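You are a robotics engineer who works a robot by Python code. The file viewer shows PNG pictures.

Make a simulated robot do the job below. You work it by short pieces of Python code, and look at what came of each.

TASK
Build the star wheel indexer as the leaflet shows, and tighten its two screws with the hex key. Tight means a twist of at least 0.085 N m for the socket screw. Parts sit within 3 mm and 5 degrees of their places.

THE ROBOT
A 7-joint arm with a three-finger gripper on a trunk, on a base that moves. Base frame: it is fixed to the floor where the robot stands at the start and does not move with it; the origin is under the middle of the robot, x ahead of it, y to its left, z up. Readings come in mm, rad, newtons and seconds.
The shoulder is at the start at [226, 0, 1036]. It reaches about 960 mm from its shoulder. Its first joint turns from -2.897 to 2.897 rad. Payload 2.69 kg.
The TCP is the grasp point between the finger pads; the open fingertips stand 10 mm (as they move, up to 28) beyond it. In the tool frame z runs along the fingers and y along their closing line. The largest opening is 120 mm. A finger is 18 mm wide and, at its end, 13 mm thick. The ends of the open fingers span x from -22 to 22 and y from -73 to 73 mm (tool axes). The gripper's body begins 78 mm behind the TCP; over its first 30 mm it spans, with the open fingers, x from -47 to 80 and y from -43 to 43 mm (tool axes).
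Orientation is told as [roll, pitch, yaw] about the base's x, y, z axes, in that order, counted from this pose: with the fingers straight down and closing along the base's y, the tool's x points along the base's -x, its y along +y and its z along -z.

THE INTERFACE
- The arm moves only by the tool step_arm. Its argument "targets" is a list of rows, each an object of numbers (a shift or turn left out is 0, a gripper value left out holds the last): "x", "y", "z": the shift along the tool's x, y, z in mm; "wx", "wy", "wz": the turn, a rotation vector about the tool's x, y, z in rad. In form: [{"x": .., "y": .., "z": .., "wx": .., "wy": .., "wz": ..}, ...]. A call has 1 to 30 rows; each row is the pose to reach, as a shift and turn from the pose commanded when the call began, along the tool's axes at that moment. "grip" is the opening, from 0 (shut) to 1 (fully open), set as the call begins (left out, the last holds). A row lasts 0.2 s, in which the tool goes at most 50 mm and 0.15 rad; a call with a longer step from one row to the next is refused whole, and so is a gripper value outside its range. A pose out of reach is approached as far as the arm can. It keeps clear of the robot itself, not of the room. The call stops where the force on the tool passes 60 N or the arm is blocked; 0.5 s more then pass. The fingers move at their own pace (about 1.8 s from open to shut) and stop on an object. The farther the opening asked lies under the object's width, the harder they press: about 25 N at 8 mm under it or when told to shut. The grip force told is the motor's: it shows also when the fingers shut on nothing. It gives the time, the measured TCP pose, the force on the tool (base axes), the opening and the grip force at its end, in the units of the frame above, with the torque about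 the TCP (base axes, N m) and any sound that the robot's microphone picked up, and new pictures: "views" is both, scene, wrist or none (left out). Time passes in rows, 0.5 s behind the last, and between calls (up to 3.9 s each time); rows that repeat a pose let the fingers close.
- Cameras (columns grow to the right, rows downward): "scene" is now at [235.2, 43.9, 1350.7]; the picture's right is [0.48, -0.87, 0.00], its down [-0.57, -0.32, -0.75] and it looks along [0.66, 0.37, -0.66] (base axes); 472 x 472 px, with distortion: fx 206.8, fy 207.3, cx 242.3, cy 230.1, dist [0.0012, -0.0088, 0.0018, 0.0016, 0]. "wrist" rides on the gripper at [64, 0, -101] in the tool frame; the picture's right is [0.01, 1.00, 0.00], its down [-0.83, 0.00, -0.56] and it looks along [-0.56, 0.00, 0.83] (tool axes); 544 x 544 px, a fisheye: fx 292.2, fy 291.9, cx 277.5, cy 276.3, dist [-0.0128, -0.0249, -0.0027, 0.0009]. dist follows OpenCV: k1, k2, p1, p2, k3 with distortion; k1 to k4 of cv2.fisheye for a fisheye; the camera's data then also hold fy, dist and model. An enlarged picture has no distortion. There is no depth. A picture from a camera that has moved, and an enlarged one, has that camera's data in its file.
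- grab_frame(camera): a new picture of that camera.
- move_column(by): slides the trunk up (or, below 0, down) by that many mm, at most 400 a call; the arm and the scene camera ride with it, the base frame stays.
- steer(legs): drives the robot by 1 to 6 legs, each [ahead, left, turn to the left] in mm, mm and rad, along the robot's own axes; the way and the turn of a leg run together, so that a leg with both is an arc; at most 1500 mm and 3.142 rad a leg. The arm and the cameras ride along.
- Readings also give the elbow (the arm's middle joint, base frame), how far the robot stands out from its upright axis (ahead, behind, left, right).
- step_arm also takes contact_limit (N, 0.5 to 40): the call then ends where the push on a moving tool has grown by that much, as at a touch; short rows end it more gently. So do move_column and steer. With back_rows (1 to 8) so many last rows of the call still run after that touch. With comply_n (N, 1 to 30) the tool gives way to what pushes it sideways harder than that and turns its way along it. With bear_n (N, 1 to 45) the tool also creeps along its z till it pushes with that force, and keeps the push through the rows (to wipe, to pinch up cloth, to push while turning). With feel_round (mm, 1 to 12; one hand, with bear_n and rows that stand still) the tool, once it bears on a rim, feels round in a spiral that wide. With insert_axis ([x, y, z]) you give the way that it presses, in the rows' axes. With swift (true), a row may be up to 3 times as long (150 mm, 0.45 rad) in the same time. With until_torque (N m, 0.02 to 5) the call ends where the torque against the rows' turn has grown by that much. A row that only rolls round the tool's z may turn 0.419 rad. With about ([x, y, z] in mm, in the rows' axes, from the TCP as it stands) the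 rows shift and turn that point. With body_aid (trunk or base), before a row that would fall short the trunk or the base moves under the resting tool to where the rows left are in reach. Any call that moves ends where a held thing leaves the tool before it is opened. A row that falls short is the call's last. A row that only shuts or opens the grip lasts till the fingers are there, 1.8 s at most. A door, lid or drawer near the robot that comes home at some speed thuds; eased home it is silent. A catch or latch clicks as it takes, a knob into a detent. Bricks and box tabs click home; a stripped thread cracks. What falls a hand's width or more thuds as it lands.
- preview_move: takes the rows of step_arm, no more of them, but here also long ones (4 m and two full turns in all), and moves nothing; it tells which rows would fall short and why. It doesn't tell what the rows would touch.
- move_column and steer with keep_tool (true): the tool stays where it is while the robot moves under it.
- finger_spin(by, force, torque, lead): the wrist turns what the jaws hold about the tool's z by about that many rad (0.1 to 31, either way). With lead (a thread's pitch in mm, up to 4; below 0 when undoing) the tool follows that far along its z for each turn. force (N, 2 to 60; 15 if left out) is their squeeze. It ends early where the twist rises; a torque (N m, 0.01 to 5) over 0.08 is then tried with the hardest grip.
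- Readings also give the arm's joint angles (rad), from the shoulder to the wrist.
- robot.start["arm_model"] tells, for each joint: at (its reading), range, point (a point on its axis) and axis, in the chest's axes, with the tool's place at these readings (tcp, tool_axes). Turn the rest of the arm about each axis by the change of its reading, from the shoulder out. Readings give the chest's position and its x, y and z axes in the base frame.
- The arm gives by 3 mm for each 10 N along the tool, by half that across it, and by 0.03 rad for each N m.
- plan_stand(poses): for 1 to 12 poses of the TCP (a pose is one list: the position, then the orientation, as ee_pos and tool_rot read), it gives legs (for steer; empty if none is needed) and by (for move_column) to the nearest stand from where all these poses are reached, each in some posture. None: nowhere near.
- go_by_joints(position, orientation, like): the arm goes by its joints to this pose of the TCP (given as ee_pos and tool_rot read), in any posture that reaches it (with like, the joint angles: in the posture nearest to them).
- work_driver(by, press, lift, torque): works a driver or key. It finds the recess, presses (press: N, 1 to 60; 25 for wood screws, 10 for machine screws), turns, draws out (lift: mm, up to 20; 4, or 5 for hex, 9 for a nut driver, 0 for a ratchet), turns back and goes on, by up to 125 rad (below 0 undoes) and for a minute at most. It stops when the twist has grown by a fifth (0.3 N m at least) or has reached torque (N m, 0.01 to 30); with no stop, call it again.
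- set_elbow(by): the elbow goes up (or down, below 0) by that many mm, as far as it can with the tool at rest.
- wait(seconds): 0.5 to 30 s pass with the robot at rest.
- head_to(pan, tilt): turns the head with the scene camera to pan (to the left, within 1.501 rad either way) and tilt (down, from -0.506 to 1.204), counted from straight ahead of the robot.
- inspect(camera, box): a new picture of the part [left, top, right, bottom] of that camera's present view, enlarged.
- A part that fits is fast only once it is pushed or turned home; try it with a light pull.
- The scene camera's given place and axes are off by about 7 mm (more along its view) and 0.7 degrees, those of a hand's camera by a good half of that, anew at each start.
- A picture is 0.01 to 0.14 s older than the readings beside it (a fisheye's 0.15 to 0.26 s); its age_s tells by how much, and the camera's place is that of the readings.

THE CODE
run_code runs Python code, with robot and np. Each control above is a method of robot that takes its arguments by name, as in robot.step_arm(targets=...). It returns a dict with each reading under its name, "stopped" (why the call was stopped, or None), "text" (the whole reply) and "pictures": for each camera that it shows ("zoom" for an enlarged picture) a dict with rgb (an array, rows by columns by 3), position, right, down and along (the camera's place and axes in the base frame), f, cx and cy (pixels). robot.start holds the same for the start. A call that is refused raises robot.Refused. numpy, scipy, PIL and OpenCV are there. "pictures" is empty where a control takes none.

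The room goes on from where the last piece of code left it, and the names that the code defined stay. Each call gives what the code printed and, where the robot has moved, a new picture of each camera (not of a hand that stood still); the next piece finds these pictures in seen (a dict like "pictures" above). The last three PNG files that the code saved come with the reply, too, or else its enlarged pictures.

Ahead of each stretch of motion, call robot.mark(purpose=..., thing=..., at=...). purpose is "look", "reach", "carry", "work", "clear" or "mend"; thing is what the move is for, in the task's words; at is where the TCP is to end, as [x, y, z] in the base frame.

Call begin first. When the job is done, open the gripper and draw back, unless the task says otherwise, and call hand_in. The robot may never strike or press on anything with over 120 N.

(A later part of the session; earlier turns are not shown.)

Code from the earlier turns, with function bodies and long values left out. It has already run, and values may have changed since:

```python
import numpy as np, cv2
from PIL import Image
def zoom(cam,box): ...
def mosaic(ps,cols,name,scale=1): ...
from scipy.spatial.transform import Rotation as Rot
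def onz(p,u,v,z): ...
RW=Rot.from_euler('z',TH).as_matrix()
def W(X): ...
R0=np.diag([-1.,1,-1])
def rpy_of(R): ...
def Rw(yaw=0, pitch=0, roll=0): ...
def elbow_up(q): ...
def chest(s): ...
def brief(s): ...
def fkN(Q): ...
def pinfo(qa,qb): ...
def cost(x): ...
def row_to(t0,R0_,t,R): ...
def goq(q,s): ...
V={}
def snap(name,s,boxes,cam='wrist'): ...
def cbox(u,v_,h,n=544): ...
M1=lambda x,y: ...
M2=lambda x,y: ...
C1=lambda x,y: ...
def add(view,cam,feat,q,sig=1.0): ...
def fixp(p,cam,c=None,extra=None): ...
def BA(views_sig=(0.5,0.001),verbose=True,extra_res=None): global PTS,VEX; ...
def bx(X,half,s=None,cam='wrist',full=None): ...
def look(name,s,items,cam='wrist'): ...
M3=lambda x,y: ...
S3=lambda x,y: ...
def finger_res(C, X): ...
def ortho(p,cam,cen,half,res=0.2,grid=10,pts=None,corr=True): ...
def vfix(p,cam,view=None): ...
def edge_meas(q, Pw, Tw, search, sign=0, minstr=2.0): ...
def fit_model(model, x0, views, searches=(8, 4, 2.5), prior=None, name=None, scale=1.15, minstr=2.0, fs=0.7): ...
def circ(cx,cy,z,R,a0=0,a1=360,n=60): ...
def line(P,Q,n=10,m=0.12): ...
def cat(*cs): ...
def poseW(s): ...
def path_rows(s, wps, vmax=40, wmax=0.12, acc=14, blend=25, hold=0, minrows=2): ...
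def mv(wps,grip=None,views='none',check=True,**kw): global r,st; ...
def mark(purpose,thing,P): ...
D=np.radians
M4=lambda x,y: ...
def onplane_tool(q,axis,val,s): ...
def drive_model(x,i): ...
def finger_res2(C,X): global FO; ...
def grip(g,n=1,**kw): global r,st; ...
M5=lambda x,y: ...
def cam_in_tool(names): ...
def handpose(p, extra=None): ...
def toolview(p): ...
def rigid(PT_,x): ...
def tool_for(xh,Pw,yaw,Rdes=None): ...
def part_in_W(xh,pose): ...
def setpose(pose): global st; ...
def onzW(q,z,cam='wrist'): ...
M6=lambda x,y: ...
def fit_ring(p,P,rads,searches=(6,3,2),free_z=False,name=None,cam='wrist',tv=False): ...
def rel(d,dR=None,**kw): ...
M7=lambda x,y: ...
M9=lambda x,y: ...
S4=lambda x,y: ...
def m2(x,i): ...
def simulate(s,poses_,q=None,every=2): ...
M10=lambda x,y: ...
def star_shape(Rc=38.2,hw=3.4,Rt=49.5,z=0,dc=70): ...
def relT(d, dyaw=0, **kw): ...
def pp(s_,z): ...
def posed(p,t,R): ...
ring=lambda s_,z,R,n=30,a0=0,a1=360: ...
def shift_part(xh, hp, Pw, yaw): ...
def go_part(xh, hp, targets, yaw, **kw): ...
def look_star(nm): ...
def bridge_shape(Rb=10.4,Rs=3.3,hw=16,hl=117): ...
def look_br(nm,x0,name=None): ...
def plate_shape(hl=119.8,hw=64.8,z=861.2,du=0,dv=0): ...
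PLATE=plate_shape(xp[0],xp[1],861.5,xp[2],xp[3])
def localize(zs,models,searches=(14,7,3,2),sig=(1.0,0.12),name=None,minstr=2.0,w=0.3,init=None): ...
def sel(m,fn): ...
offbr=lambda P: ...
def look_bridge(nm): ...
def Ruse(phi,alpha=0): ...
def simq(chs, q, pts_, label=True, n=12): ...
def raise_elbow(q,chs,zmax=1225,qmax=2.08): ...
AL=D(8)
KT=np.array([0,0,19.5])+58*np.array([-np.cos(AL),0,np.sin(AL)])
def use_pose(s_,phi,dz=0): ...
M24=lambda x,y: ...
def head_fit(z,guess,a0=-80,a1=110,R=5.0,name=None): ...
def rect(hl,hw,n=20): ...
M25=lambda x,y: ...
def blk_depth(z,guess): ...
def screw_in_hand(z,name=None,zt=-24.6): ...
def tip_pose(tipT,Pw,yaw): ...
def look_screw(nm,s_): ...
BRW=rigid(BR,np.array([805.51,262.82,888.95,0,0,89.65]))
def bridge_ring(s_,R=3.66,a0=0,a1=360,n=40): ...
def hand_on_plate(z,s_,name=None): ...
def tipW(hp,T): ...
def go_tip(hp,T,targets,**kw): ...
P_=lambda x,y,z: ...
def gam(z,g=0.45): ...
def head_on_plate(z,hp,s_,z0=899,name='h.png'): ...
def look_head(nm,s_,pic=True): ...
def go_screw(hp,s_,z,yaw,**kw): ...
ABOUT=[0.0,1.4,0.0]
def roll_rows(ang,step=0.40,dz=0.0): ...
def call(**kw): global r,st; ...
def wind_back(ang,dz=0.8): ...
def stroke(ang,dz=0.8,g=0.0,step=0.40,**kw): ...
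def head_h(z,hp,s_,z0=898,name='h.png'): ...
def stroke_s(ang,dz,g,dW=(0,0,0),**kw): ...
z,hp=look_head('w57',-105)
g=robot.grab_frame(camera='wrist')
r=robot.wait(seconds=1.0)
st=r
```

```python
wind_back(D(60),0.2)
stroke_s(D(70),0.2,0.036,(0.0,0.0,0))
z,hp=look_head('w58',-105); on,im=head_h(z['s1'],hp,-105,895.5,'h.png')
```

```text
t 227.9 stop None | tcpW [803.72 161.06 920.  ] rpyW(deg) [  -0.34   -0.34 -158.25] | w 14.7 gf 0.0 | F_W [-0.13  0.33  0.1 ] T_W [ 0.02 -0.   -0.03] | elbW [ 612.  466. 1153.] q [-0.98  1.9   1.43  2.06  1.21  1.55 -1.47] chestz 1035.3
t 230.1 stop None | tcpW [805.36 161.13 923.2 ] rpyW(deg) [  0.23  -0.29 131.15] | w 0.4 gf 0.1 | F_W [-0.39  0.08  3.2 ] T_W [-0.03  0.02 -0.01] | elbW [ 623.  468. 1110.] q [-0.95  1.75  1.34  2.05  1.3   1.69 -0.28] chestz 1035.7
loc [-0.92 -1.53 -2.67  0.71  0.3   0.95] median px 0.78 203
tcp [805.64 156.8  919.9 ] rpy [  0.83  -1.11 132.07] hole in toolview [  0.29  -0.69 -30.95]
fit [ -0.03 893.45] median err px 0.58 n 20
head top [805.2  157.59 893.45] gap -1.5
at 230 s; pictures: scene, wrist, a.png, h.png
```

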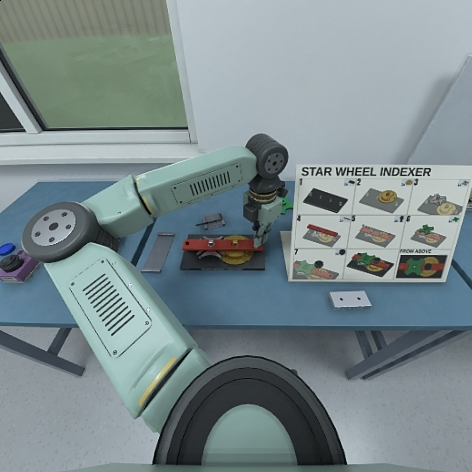

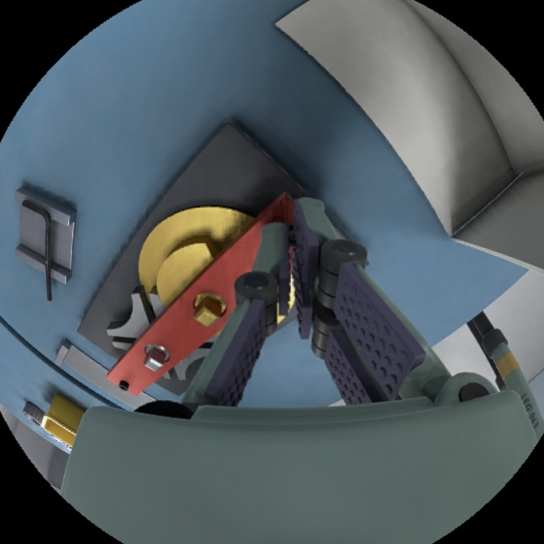

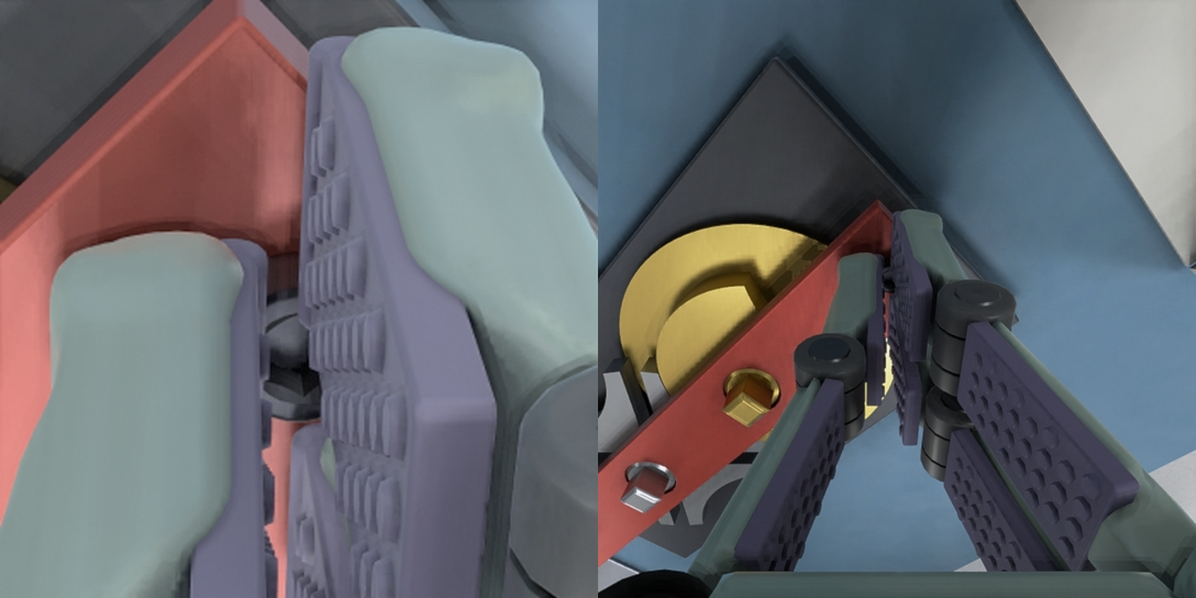

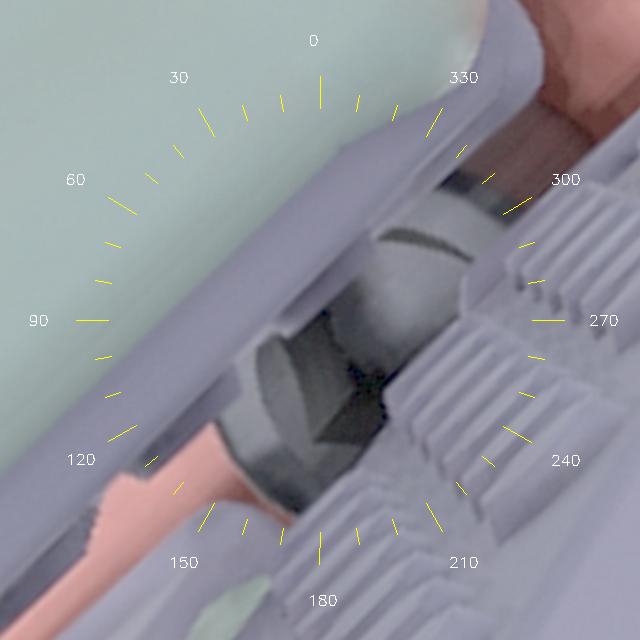

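```python
mark('clear','second socket screw',pp(-103,936))
rel((0,3,14),grip=0.2,vmax=8,acc=8,check=False)
v=snap('w59',st,dict(wide=cbox(290,260,145),mid=cbox(290,200,80))); z=v['z']
hp=localize([z['wide'],z['mid']],cat(sel(PLATE,offbr),BRW),searches=(12,6,3,2),name='l.png'); print(hp[0],np.degrees(rpy_of(hp[1])))
z['s1']=zoom('wrist',bx(pp(-105,895.3),25))
on,im=head_h(z['s1'],hp,-105,895.5,'h.png')
```

```text
t 231.0 stop None | tcpW [804.91 163.88 936.2 ] rpyW(deg) [  0.11  -0.23 131.49] | w 23.9 gf 0.0 | F_W [ 0.   0.  -0.5] T_W [-0.01 -0.01  0.  ] | elbW [ 624.  471. 1114.] q [-0.96  1.77  1.32  2.04  1.28  1.7  -0.28] chestz 1035.7
loc [ 0.5   1.14 -1.67 -0.2   0.35 -0.04] median px 0.51 273
[808.04 163.56 933.26] [  1.41  -0.41 131.53]
fit [ -0.   894.65] median err px 0.58 n 27
head top [805.22 157.62 894.65] gap -0.3
at 231 s; pictures: scene, wrist, l.png, h.png
```

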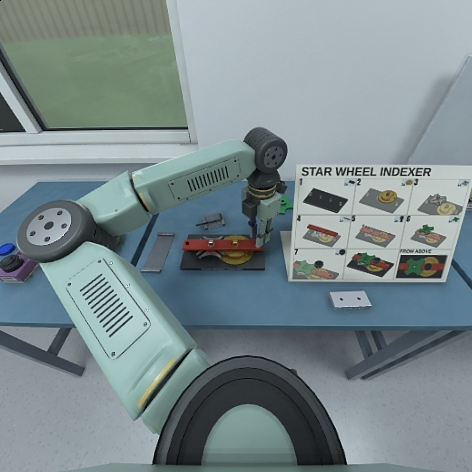

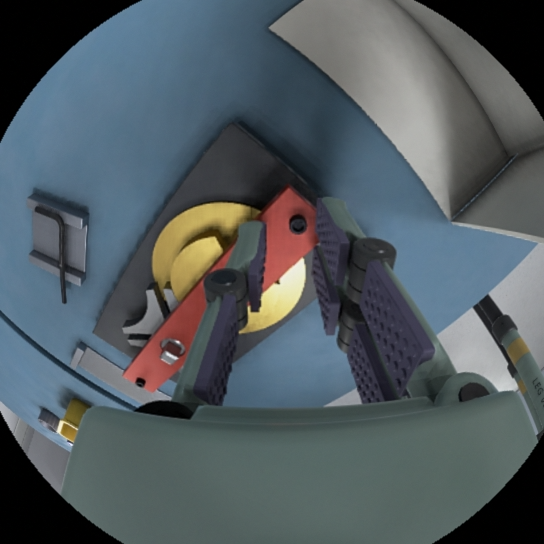

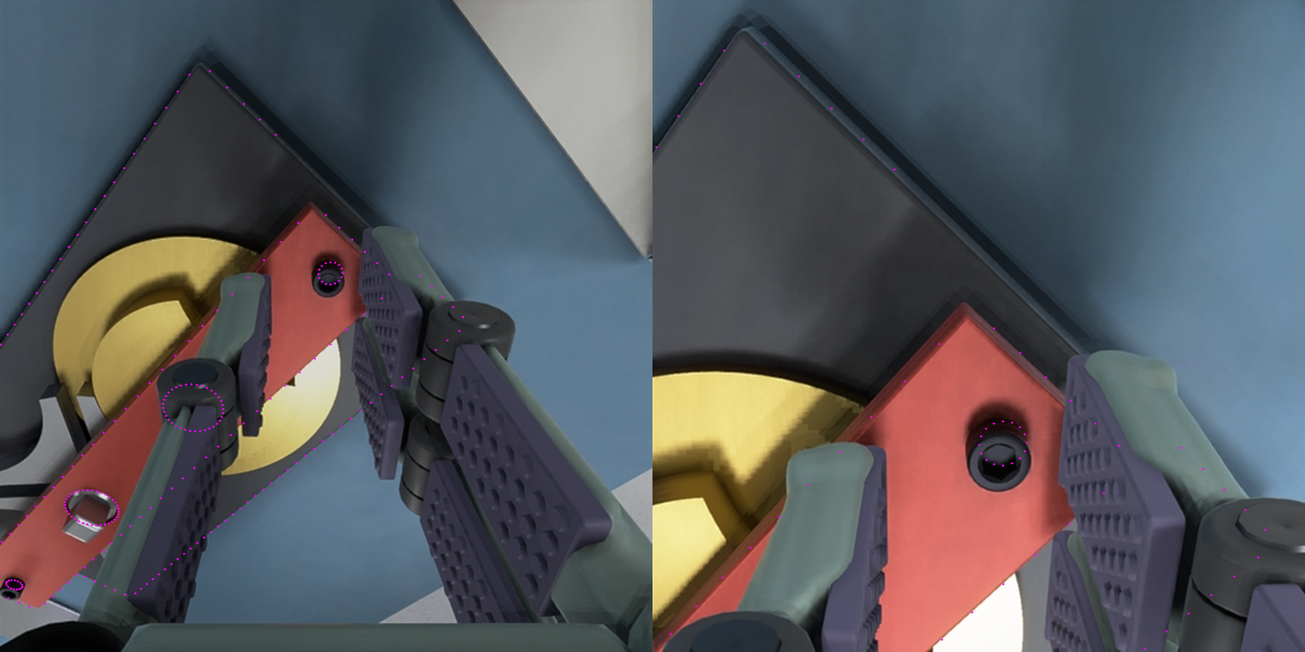

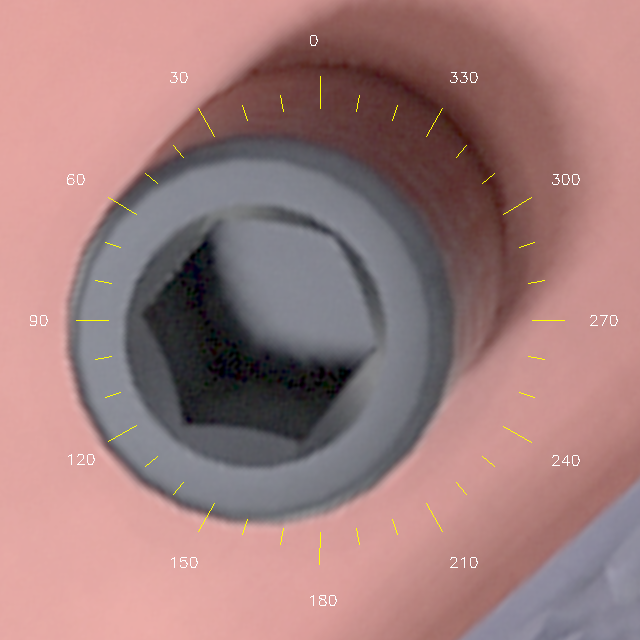

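```python
print(KT,AL,R0)
zs=zoom('scene',bx(np.array([935,315,862.]),20,cam='scene')); zw=zoom('wrist',bx(np.array([935,315,862.]),60))
mosaic([zs,zw],2,'a.png',1.2)
```

```text
[-57.44   0.    27.57] 0.13962634015954636 [[-1.  0.  0.]
 [ 0.  1.  0.]
 [ 0.  0. -1.]]
at 231 s; pictures: a.png
```

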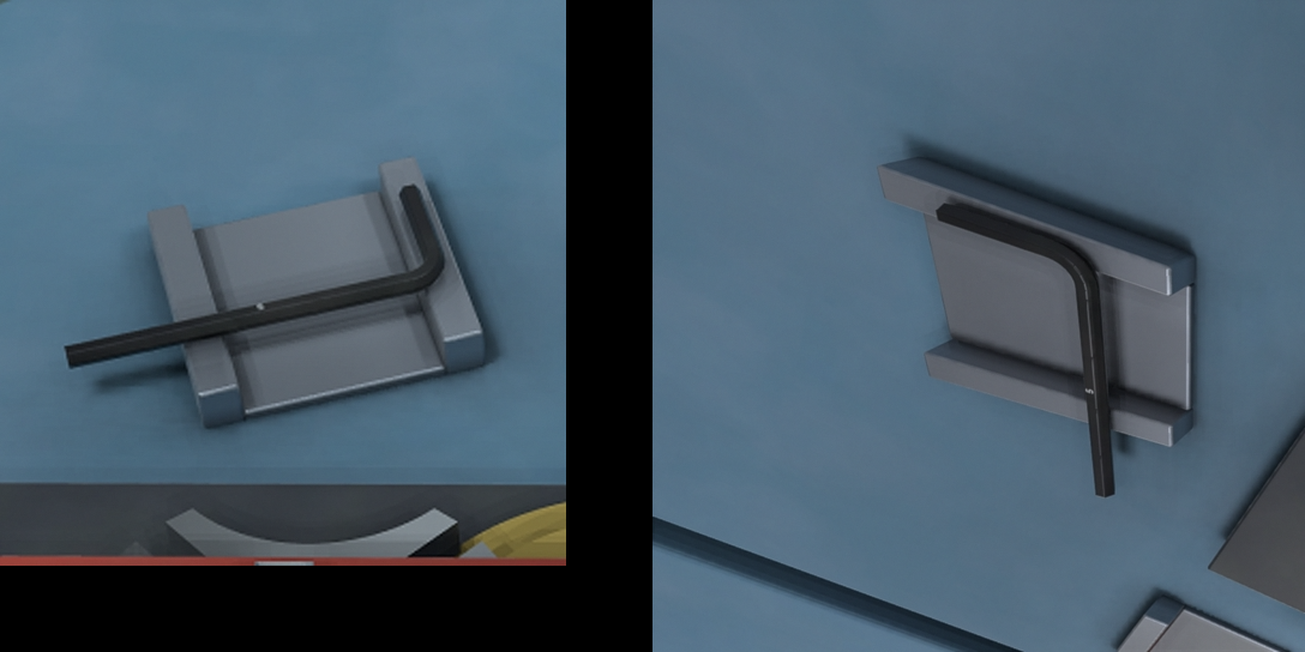

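```python
KG=np.array([928,309,863.]); KY=108
Rk=Rw(D(KY))@Rot.from_euler('y',-AL).as_matrix()
Pk=KG-Rk@[0,0,22.]; Ph=Pk+[0,0,42]
print(Pk,Ph,Rk[:,2])
t,R=poseW(st)
rows,ps=path_rows(st,[(t+[15,20,14],None),(Ph+[-10,-10,15],Rk),(Ph,Rk)])
q=simulate(st,ps)
cp,cR=chest(st); print(W(cp), RW.T@cR)
chs=W(cp)
for ph in (-40,-70,-100): print(ph,use_pose(105,ph)[0],use_pose(105,ph)[1][:,2])
```

```text
[928.95 306.09 884.79] [928.95 306.09 926.79] [-0.04  0.13 -0.99]
0 [808. 169. 939.] q [-0.97  1.77  1.31  2.03  1.27  1.71 -0.26] elb [ 620.  471. 1116.] leaf [369, 115, 87] cam 51 err 0.0
2 [841. 208. 948.] q [-0.98  1.77  1.32  1.9   1.3   1.77 -0.04] elb [ 617.  474. 1115.] leaf [370, 139, 122] cam 89 err 0.0
4 [893. 266. 944.] q [-0.95  1.76  1.38  1.69  1.4   1.83  0.38] elb [ 626.  468. 1111.] leaf [367, 182, 174] cam 148 err 0.0
6 [926. 303. 932.] q [-0.92  1.75  1.42  1.56  1.47  1.83  0.61] elb [ 634.  462. 1106.] leaf [364, 214, 212] cam 191 err 0.0
7 [929. 306. 927.] q [-0.92  1.75  1.43  1.55  1.48  1.83  0.62] elb [ 635.  462. 1103.] leaf [363, 217, 216] cam 197 err 0.0
[ 293.43  200.36 1035.7 ] [[ 1. -0.  0.]
 [ 0.  1.  0.]
 [ 0.  0.  1.]]
-40 [791.35 380.03 952.71] [ 0.76 -0.64 -0.14]
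-70 [799.53 385.76 952.71] [ 0.34 -0.93 -0.14]
-100 [809.49 386.64 952.71] [-0.17 -0.98 -0.14]
at 231 s; pictures: none, as the robot has not moved
```

```python
mark('reach','hex key',Pk)
mv([(t+[15,20,14],None),(Ph+[-10,-10,15],Rk),(Ph,Rk)],grip=0.25)
v=look('w60',st,dict(key=(KG+[3,0,0],110),k2=(KG+[8,-22,0],55),tip=(np.array([912,358,863.]),45)))
mosaic([v['z'][k] for k in ('key','k2','tip')],2,'a.png',1.1)
```

```text
t 233.0 stop None | tcpW [928.71 303.4  922.9 ] rpyW(deg) [  0.23  -7.96 108.  ] | w 30.1 gf 0.0 | F_W [-0.22 -0.57  0.1 ] T_W [-0.   -0.01 -0.04] | elbW [ 630.  461. 1130.] q [-0.93  1.83  1.52  1.55  1.4   1.74  0.63] chestz 1036.1
at 233 s; pictures: scene, wrist, a.png
```

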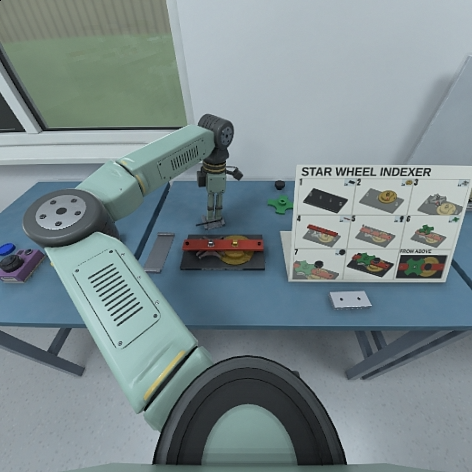

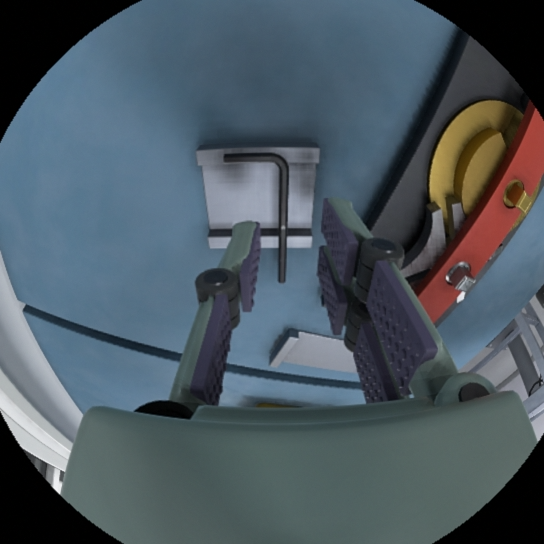

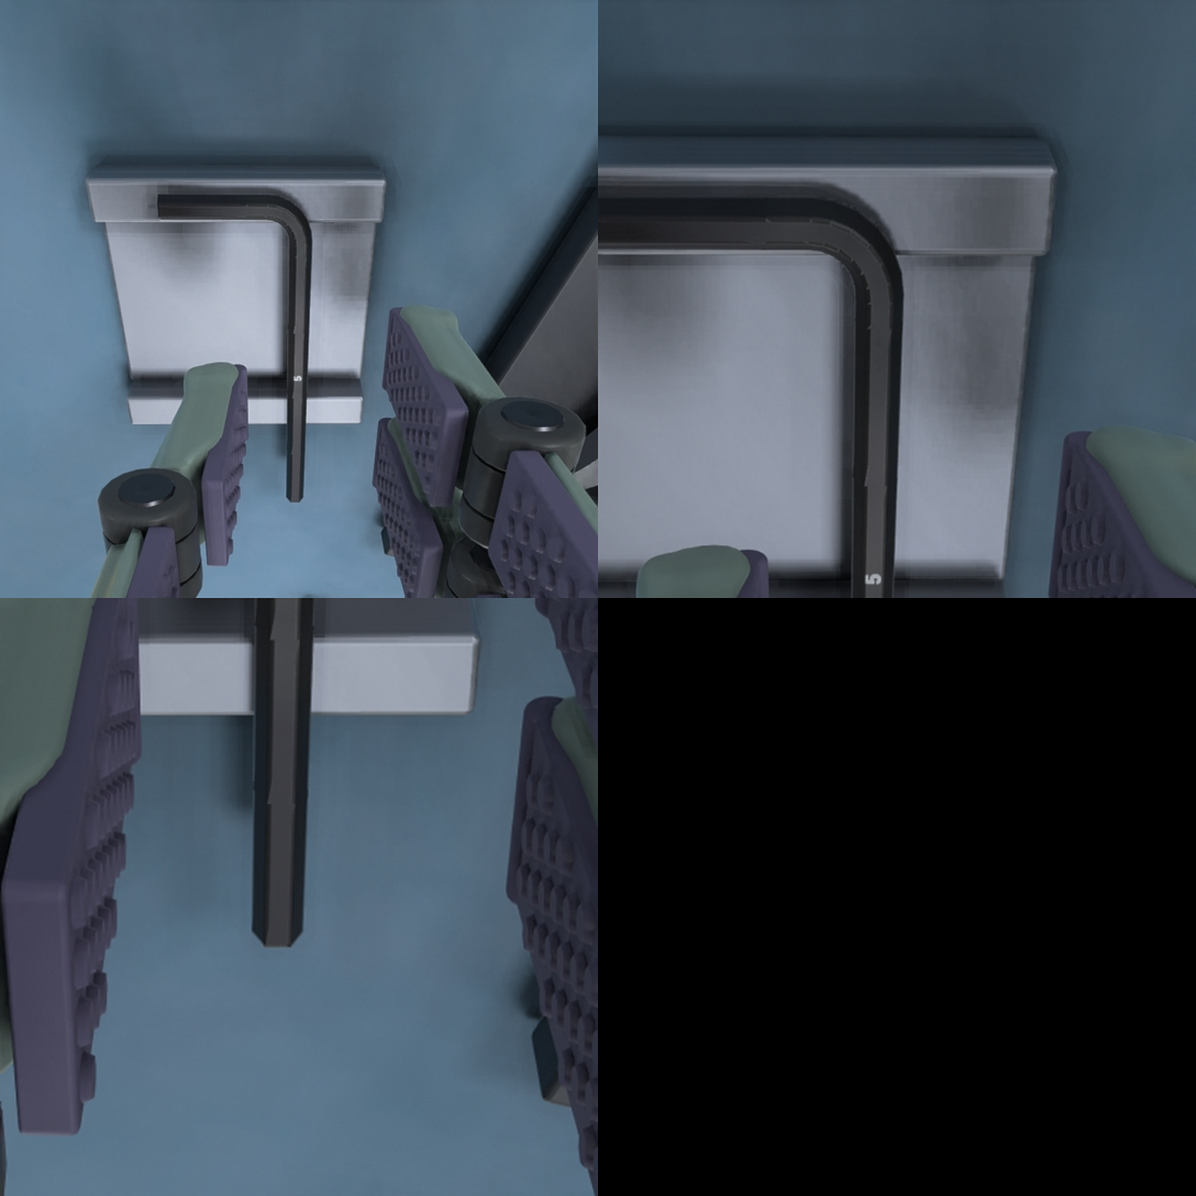

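```python
v=snap('w60',st,dict(pl=cbox(445,200,99))); z=v['z']
hp=localize([z['pl']],cat(sel(PLATE,offbr),BRW),searches=(12,6,3,2),name='l.png'); print(hp[0],np.degrees(rpy_of(hp[1])))
hq=handpose(z['key']); print(hq[0],np.degrees(rpy_of(hq[1])))
def onzq(q,u,v_,zz): return W(onz(q,u,v_,zz))
for nm,pose in (('loc',hp),('read',hq)):
    q=posed(z['key'],*pose); s_=1/1.1
    print(nm)
    for n_,(u,v_,zz) in dict(r1ol=(87,179,860),r1or=(386,180,860),r1il=(96,221,860),r1ir=(383,221,860),r2il=(129,398,860),r2ir=(363,397,860),r2ol=(133,423,860),r2or=(361,421,860),b1l=(98,165,850),b1r=(375,165,850),tip=(294.5,502,865),short=(158,206,863)).items():
        print('  ',n_,onzq(q,u*s_,v_*s_,zz))
im=ortho(posed(gam(z['key'],0.8),*hp),'wrist',np.array([935,318,862.5]),60,0.12,corr=False); Image.fromarray(im).save('o.png')
```

```text
loc [ 0.05  0.51  0.04  0.1  -0.11 -0.22] median px 0.24 232
[929.38 302.19 923.9 ] [  1.08  -8.34 107.83]
[929.33 301.68 923.86] [  0.37  -8.1  108.03]
loc
   r1ol [988.46 287.2  860.  ]
   r1or [923.2  265.84 860.  ]
   r1il [985.26 296.09 860.  ]
   r1ir [920.01 274.56 860.  ]
   r2il [969.46 344.2  860.  ]
   r2ir [904.59 322.75 860.  ]
   r2ol [966.84 352.82 860.  ]
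   r2or [901.74 330.94 860.  ]
   b1l [988.02 286.84 850.  ]
   b1r [924.68 265.86 850.  ]
   tip [911.51 364.44 865.  ]
   short [971.72 286.92 863.  ]
read
   r1ol [989.39 287.06 860.  ]
   r1or [924.07 265.28 860.  ]
   r1il [986.15 295.96 860.  ]
   r1ir [920.87 273.98 860.  ]
   r2il [970.19 344.1  860.  ]
   r2ir [905.46 321.97 860.  ]
   r2ol [967.54 352.71 860.  ]
   r2or [902.61 330.11 860.  ]
   b1l [989.07 286.67 850.  ]
   b1r [925.67 265.31 850.  ]
   tip [912.2  363.64 865.  ]
   short [972.52 286.66 863.  ]
at 233 s; pictures: l.png, o.png
```

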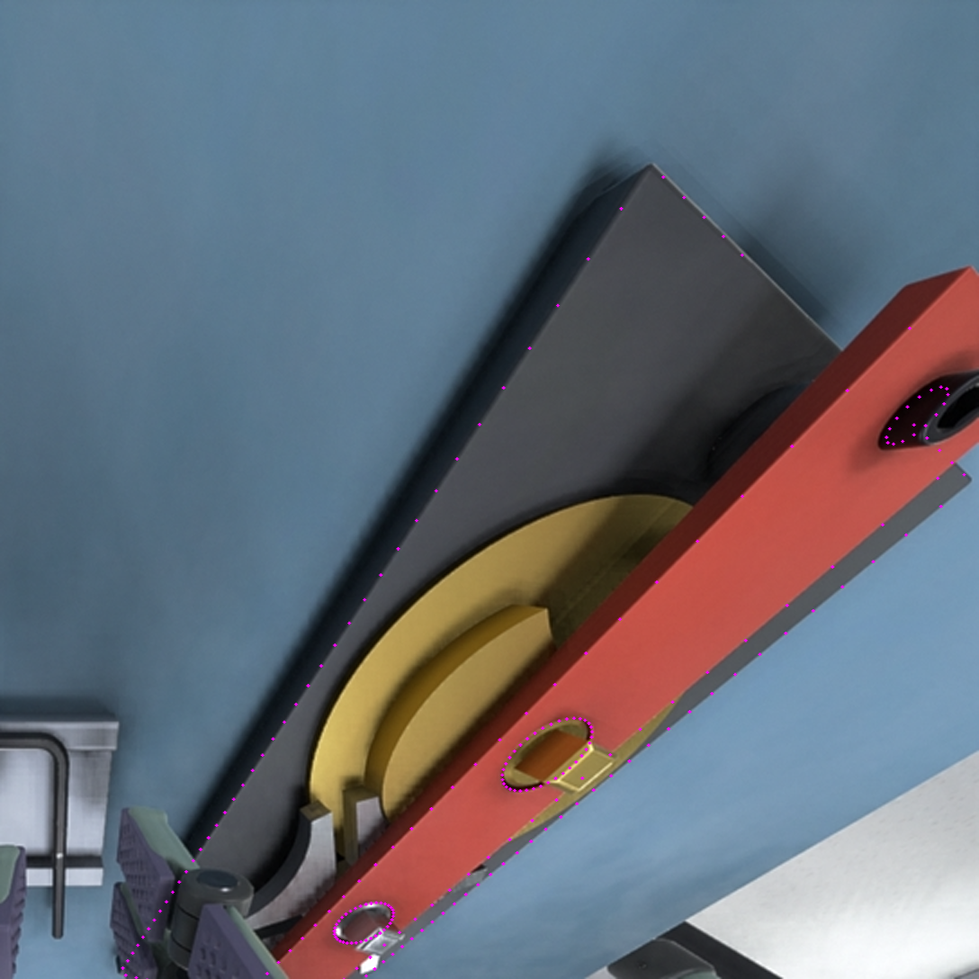

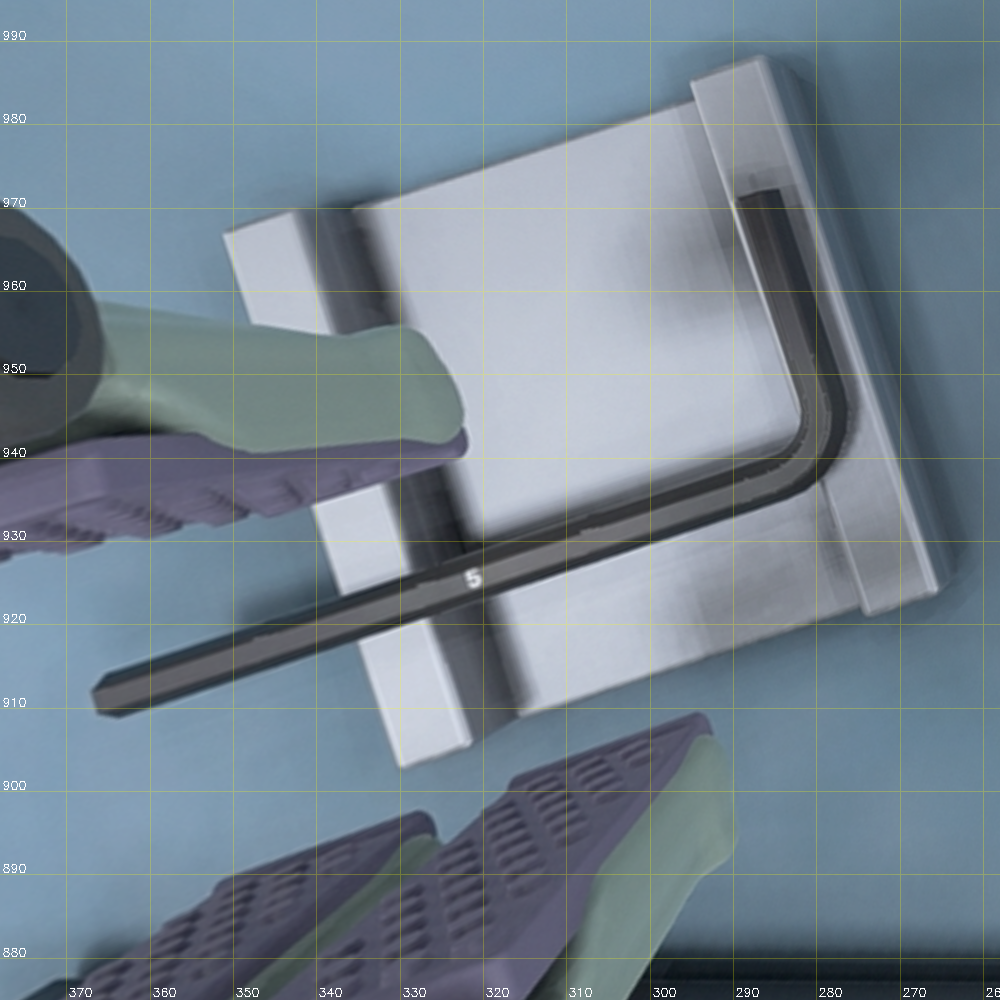

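```python
ea=np.array([np.cos(D(108)),np.sin(D(108)),0]); el=np.array([-ea[1],ea[0],0])
q=posed(z['key'],*hp)
def keyline(x,i):
    c=ea*2+el*x[0]+[0,0,x[2]]; a=np.array([np.cos(x[1]),np.sin(x[1]),0]); l=np.array([-a[1],a[0],0])
    ss=np.r_[np.linspace(-14,18,14),np.linspace(27,58,12)]
    P=np.vstack([c+np.outer(ss,a)+l*s_*2.887 for s_ in (1,-1)]); return P,np.tile(a,(len(P),1))
x=fit_model(keyline,[-979.45,D(108),862.5],[q],searches=(4,2),prior=lambda x:np.array([(x[2]-862.5)*2]),name='f.png'); print(np.degrees(x[1]))
KG=ea*2+el*x[0]+[0,0,862.5]; KREST=KG.copy(); print(KG)
Pk=KG-Rk@[0,0,23.5]; print(Pk,hp[0])
```

```text
fit [-979.21    1.89  854.11] median err px 0.2 n 53
108.09081416620728
[930.66 304.49 862.5 ]
[931.67 301.38 885.77] [929.38 302.19 923.9 ]
at 233 s; pictures: f.png
```

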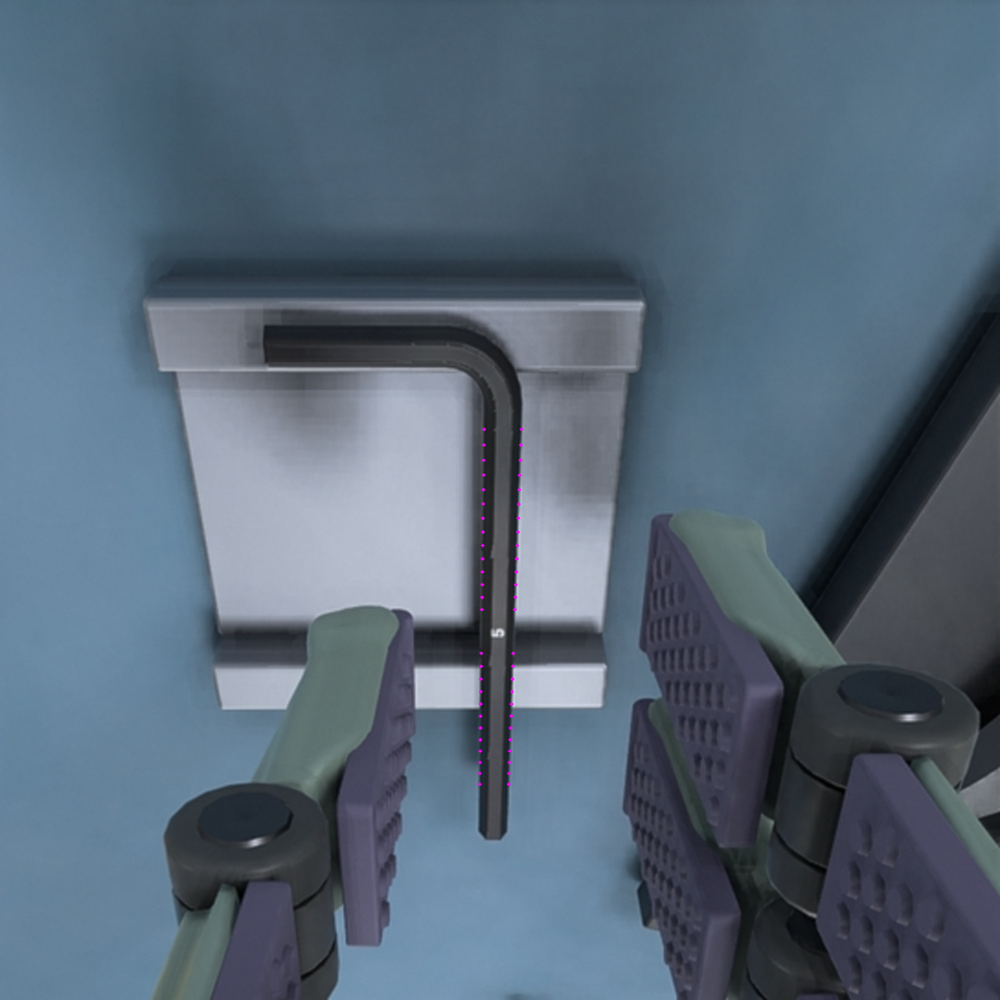

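```python
t,R=poseW(st); d=Pk-hp[0]
mv([(t+[d[0],d[1],d[2]*0.6],Rk),(t+d+[0,0,4],Rk)],grip=0.19,vmax=14,acc=8,blend=10,check=False)
v=look('w61',st,dict(key=(KG+[3,0,0],110),k2=(KG+[8,-22,0],55),tip=(np.array([912,358,863.]),45))); v=snap('w61',st,dict(pl=cbox(445,200,99))); z=v['z']
hp=localize([z['pl']],cat(sel(PLATE,offbr),BRW),searches=(12,6,3,2)); print(hp[0],np.degrees(rpy_of(hp[1])), 'target',Pk)
mosaic([z['key'],zoom('scene',bx(KG,20,cam='scene'))],2,'a.png',1.15)
```

```text
t 234.4 stop None | tcpW [930.99 302.11 889.9 ] rpyW(deg) [  0.23  -8.02 108.  ] | w 23.0 gf 0.0 | F_W [ 0.31  0.04 -0.2 ] T_W [-0.03 -0.    0.  ] | elbW [ 631.  457. 1112.] q [-0.92  1.78  1.56  1.57  1.44  1.7   0.62] chestz 1036.1
loc [ 2.37 -0.65  4.43 -0.06 -1.48 -0.08] median px 0.32 141
[933.12 301.92 894.07] [ -0.37  -7.68 108.27] target [931.67 301.38 885.77]
at 234 s; pictures: scene, wrist, a.png
```

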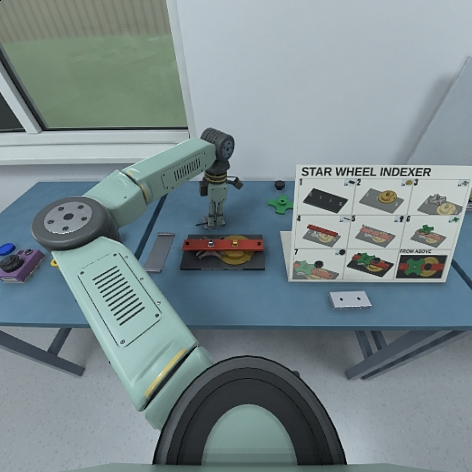

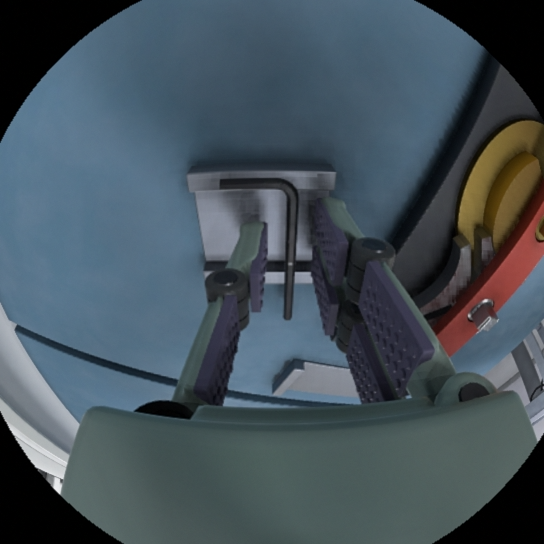

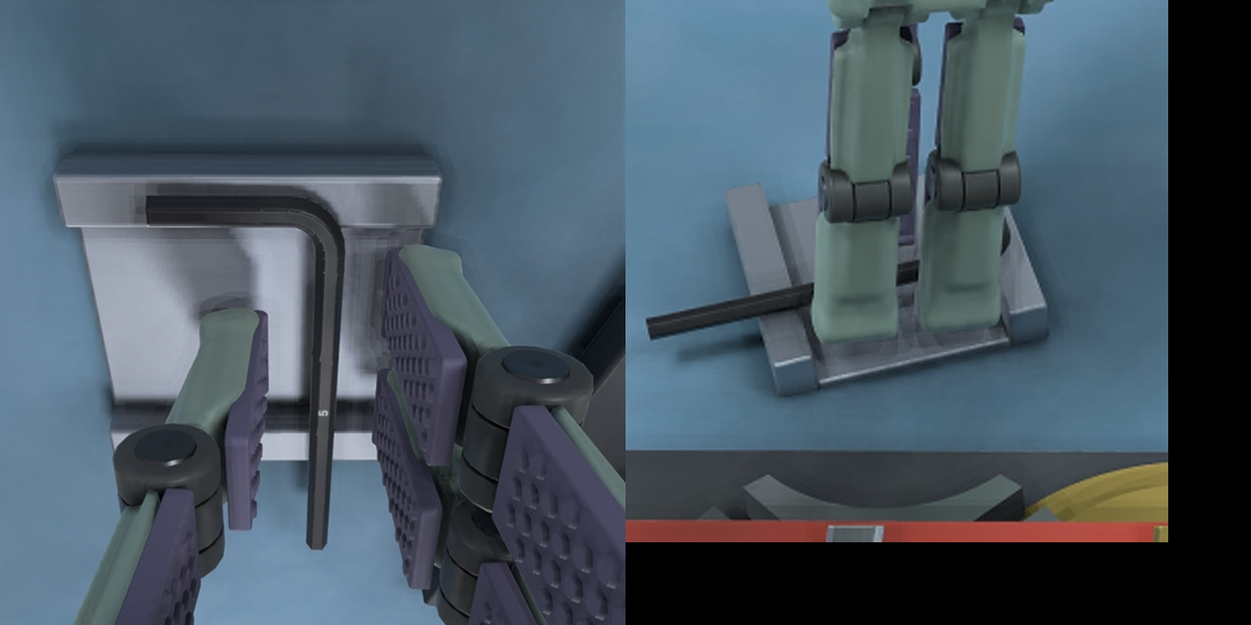

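```python
hp60=localize([V['w60']['z']['pl']],cat(sel(PLATE,offbr),BRW),searches=(12,6,3,2))
q60=posed(V['w60']['z']['key'],*hp60)
def KP(a,l,zz): return ea*a+el*(l-979.21)+[0,0,zz]
def seg(A,Bb,n): 
    A=np.array(A);Bb=np.array(Bb); return A+np.outer(np.linspace(0.06,0.94,n),Bb-A),np.tile((Bb-A)/np.linalg.norm(Bb-A),(n,1))
def restm(x,i=0):
    a1o,a1i,a2o,l0,l1,h=x[:6]; k=x[6]
    return cat(seg(KP(a1o,l0,h),KP(a1o,l1,h),24),seg(KP(a1i,l0,h),KP(a1i,l0+14,h),6),seg(KP(a1o,l0,h),KP(a1i,l0,h),6),seg(KP(a1o,l1,h),KP(a1i,l1,h),6),
               seg(KP(a2o,-9,h),KP(a2o,-4,h),4),seg(KP(a2o,4,h),KP(a2o,12,h),5),seg(KP(a1i+9,l0,x[7]),KP(a1i+40,l0,x[7]),12),
               seg(KP(-12,k,862.5),KP(18,k,862.5),10),seg(KP(-12,-k,862.5),KP(18,-k,862.5),10),seg(KP(29,k,862.5),KP(60,k,862.5),10),seg(KP(29,-k,862.5),KP(60,-k,862.5),10))
xr=fit_model(lambda x,i:restm(np.r_[x[:5],860,x[5:]]),[-32.4,-22.8,36.6,-49.5,19.2,2.75,852],[q60],searches=(5,3,2),name='f.png')
RESTM=restm(np.r_[xr[:5],860,xr[5:]])
hp=localize([z['key']],RESTM,searches=(12,6,3,2),name='l.png'); print(hp[0],np.degrees(rpy_of(hp[1])), 'target',Pk)
print('grasp point in tool',(KG-hp[0])@hp[1], 'key dir',ea@hp[1])
```

```text
loc [ 0.05  0.51  0.04  0.1  -0.11 -0.22] median px 0.24 232
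fit [-32.51 -22.71  36.83 -49.6   18.84   2.5  850.86] median err px 0.21 n 98
loc [ 1.8  -1.2   1.62  0.03 -0.09 -0.22] median px 0.36 127
[932.55 301.37 891.26] [  0.93  -8.19 107.95] target [931.67 301.38 885.77]
grasp point in tool [ 0.58  0.36 28.99] key dir [-0.99 -0.    0.14]
at 234 s; pictures: f.png, l.png
```

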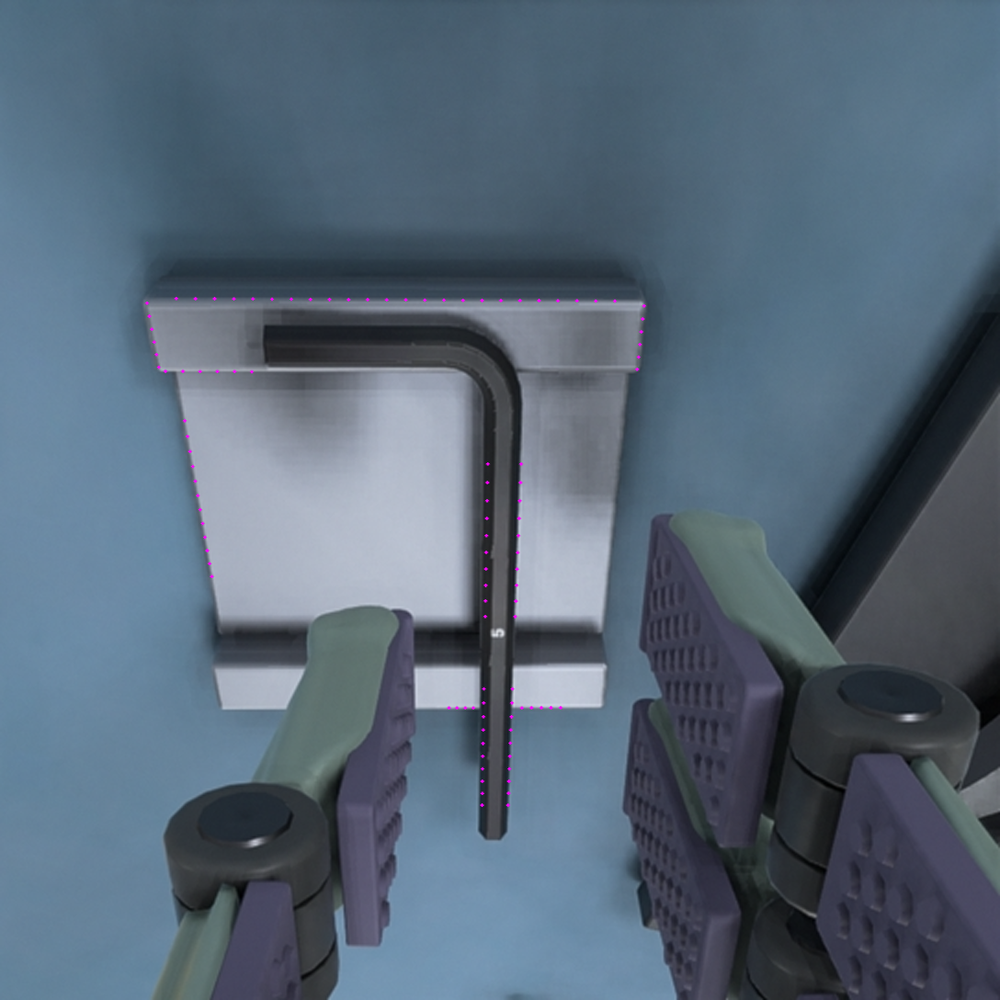

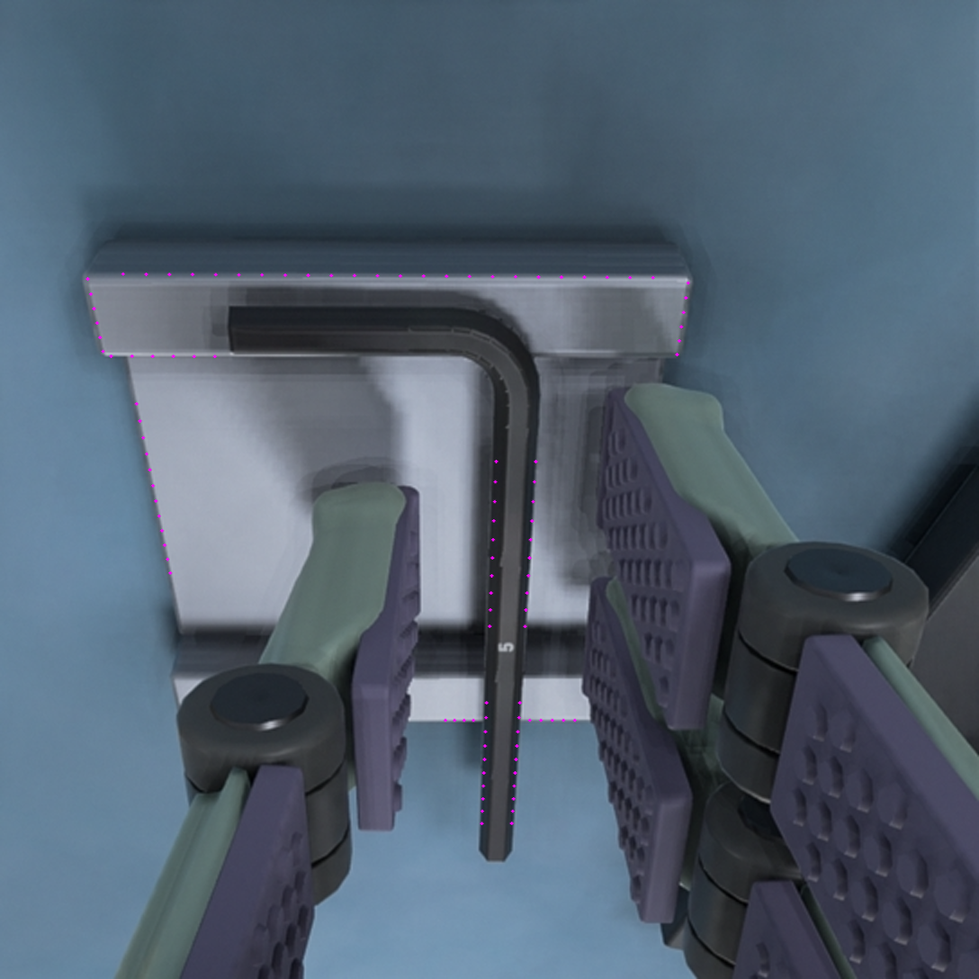

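```python
t,R=poseW(st); d=hp[1]@np.array([0.4,0.2,5.5])
rel(d,vmax=2.2,acc=2,contact_limit=4,check=False)
v=look('w62',st,dict(key=(KG+[3,0,0],110))); z=v['z']
hp=localize([z['key']],RESTM,searches=(12,6,3,2)); print(hp[0],np.degrees(rpy_of(hp[1])), 'target',Pk)
print('grasp point in tool',(KG-hp[0])@hp[1], 'key dir',ea@hp[1])
mosaic([z['key'],zoom('scene',bx(KG,20,cam='scene'))],2,'a.png',1.15)
```

```text
t 235.5 stop None | tcpW [929.63 302.9  885.8 ] rpyW(deg) [  0.23  -7.96 108.  ] | w 23.0 gf 0.1 | F_W [-1.25  0.36 -0.1 ] T_W [-0.03  0.01 -0.01] | elbW [ 631.  464. 1109.] q [-0.92  1.78  1.57  1.57  1.44  1.69  0.62] chestz 1036.1
loc [ 1.3   0.25  1.78  0.03 -0.05 -0.18] median px 0.45 126
[932.58 302.27 886.62] [  1.02  -8.13 107.94] target [931.67 301.38 885.77]
grasp point in tool [ 0.73  0.71 24.28] key dir [-0.99 -0.    0.14]
at 236 s; pictures: scene, wrist, a.png
```

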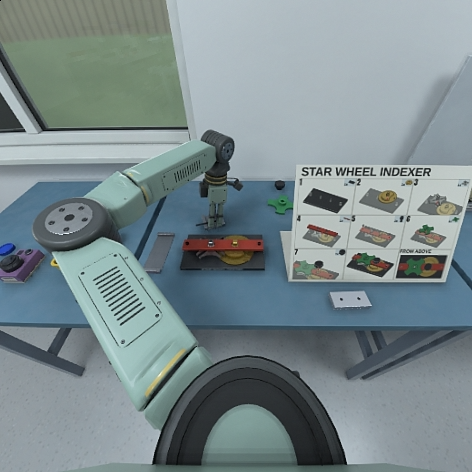

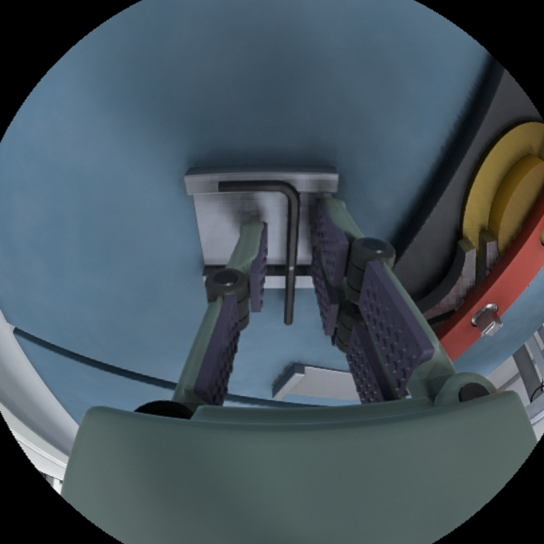

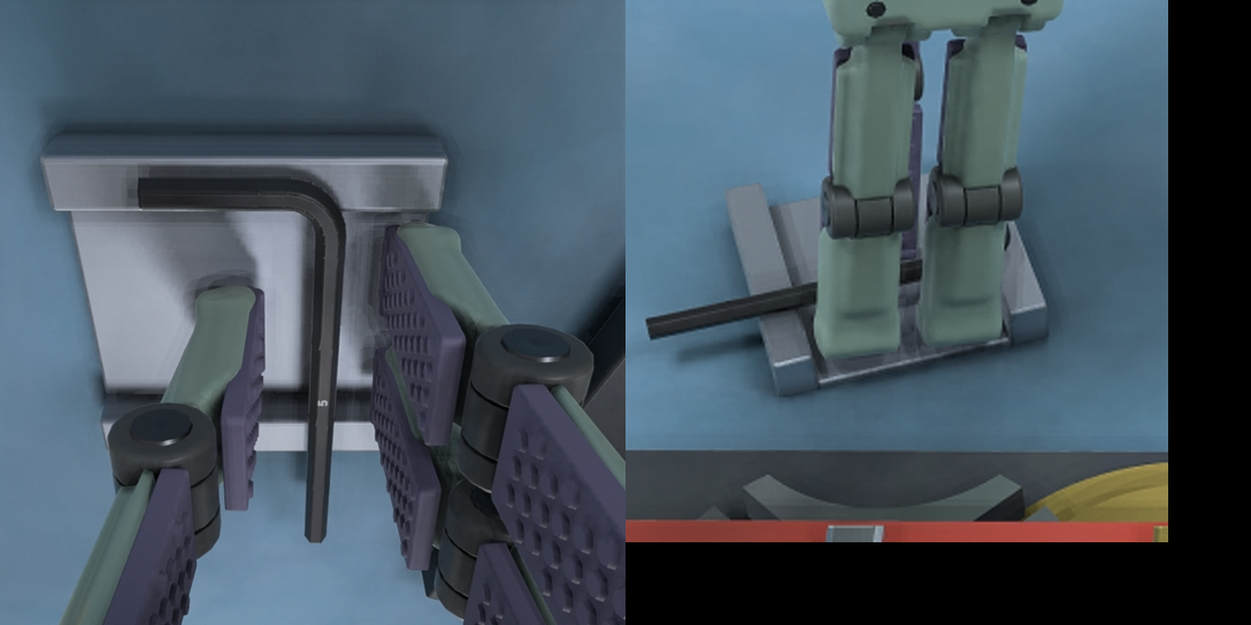

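```python
rel(hp[1]@np.array([0.2,0.4,1.9]),vmax=1.2,acc=2,contact_limit=3,check=False)
v=look('w63',st,dict(key=(KG+[3,0,0],110))); z=v['z']
hp=localize([z['key']],RESTM,searches=(12,6,3,2)); print('grasp point in tool',(KG-hp[0])@hp[1])
mark('reach','hex key',Pk)
grip(0.0)
v=look('w64',st,dict(key=(KG+[3,0,0],110),k2=(KG+[14,-22,0],55),tip=(np.array([912,358,863.]),35))); z=v['z']
mosaic([z['key'],zoom('scene',bx(KG,20,cam='scene')),z['k2'],z['tip']],2,'a.png',1.15)
```

```text
t 236.4 stop None | tcpW [930.91 304.68 883.6 ] rpyW(deg) [  0.23  -8.02 108.  ] | w 23.0 gf 0.1 | F_W [-0.44  1.32  0.7 ] T_W [-0.01  0.    0.02] | elbW [ 635.  461. 1109.] q [-0.92  1.78  1.57  1.57  1.44  1.69  0.62] chestz 1036.1
loc [ 0.24  0.03 -0.39  0.03 -0.09 -0.08] median px 0.3 126
grasp point in tool [ 0.57  0.77 21.66]
t 237.3 stop None | tcpW [930.8 304.6 883.5] rpyW(deg) [ -0.34  -7.91 108.12] | w 5.9 gf 23.8 | F_W [ 0.06 -0.22 -0.1 ] T_W [-0.01 -0.02 -0.01] | elbW [ 632.  464. 1111.] q [-0.93  1.78  1.57  1.58  1.45  1.68  0.61] chestz 1036.1
at 237 s; pictures: scene, wrist, a.png
```

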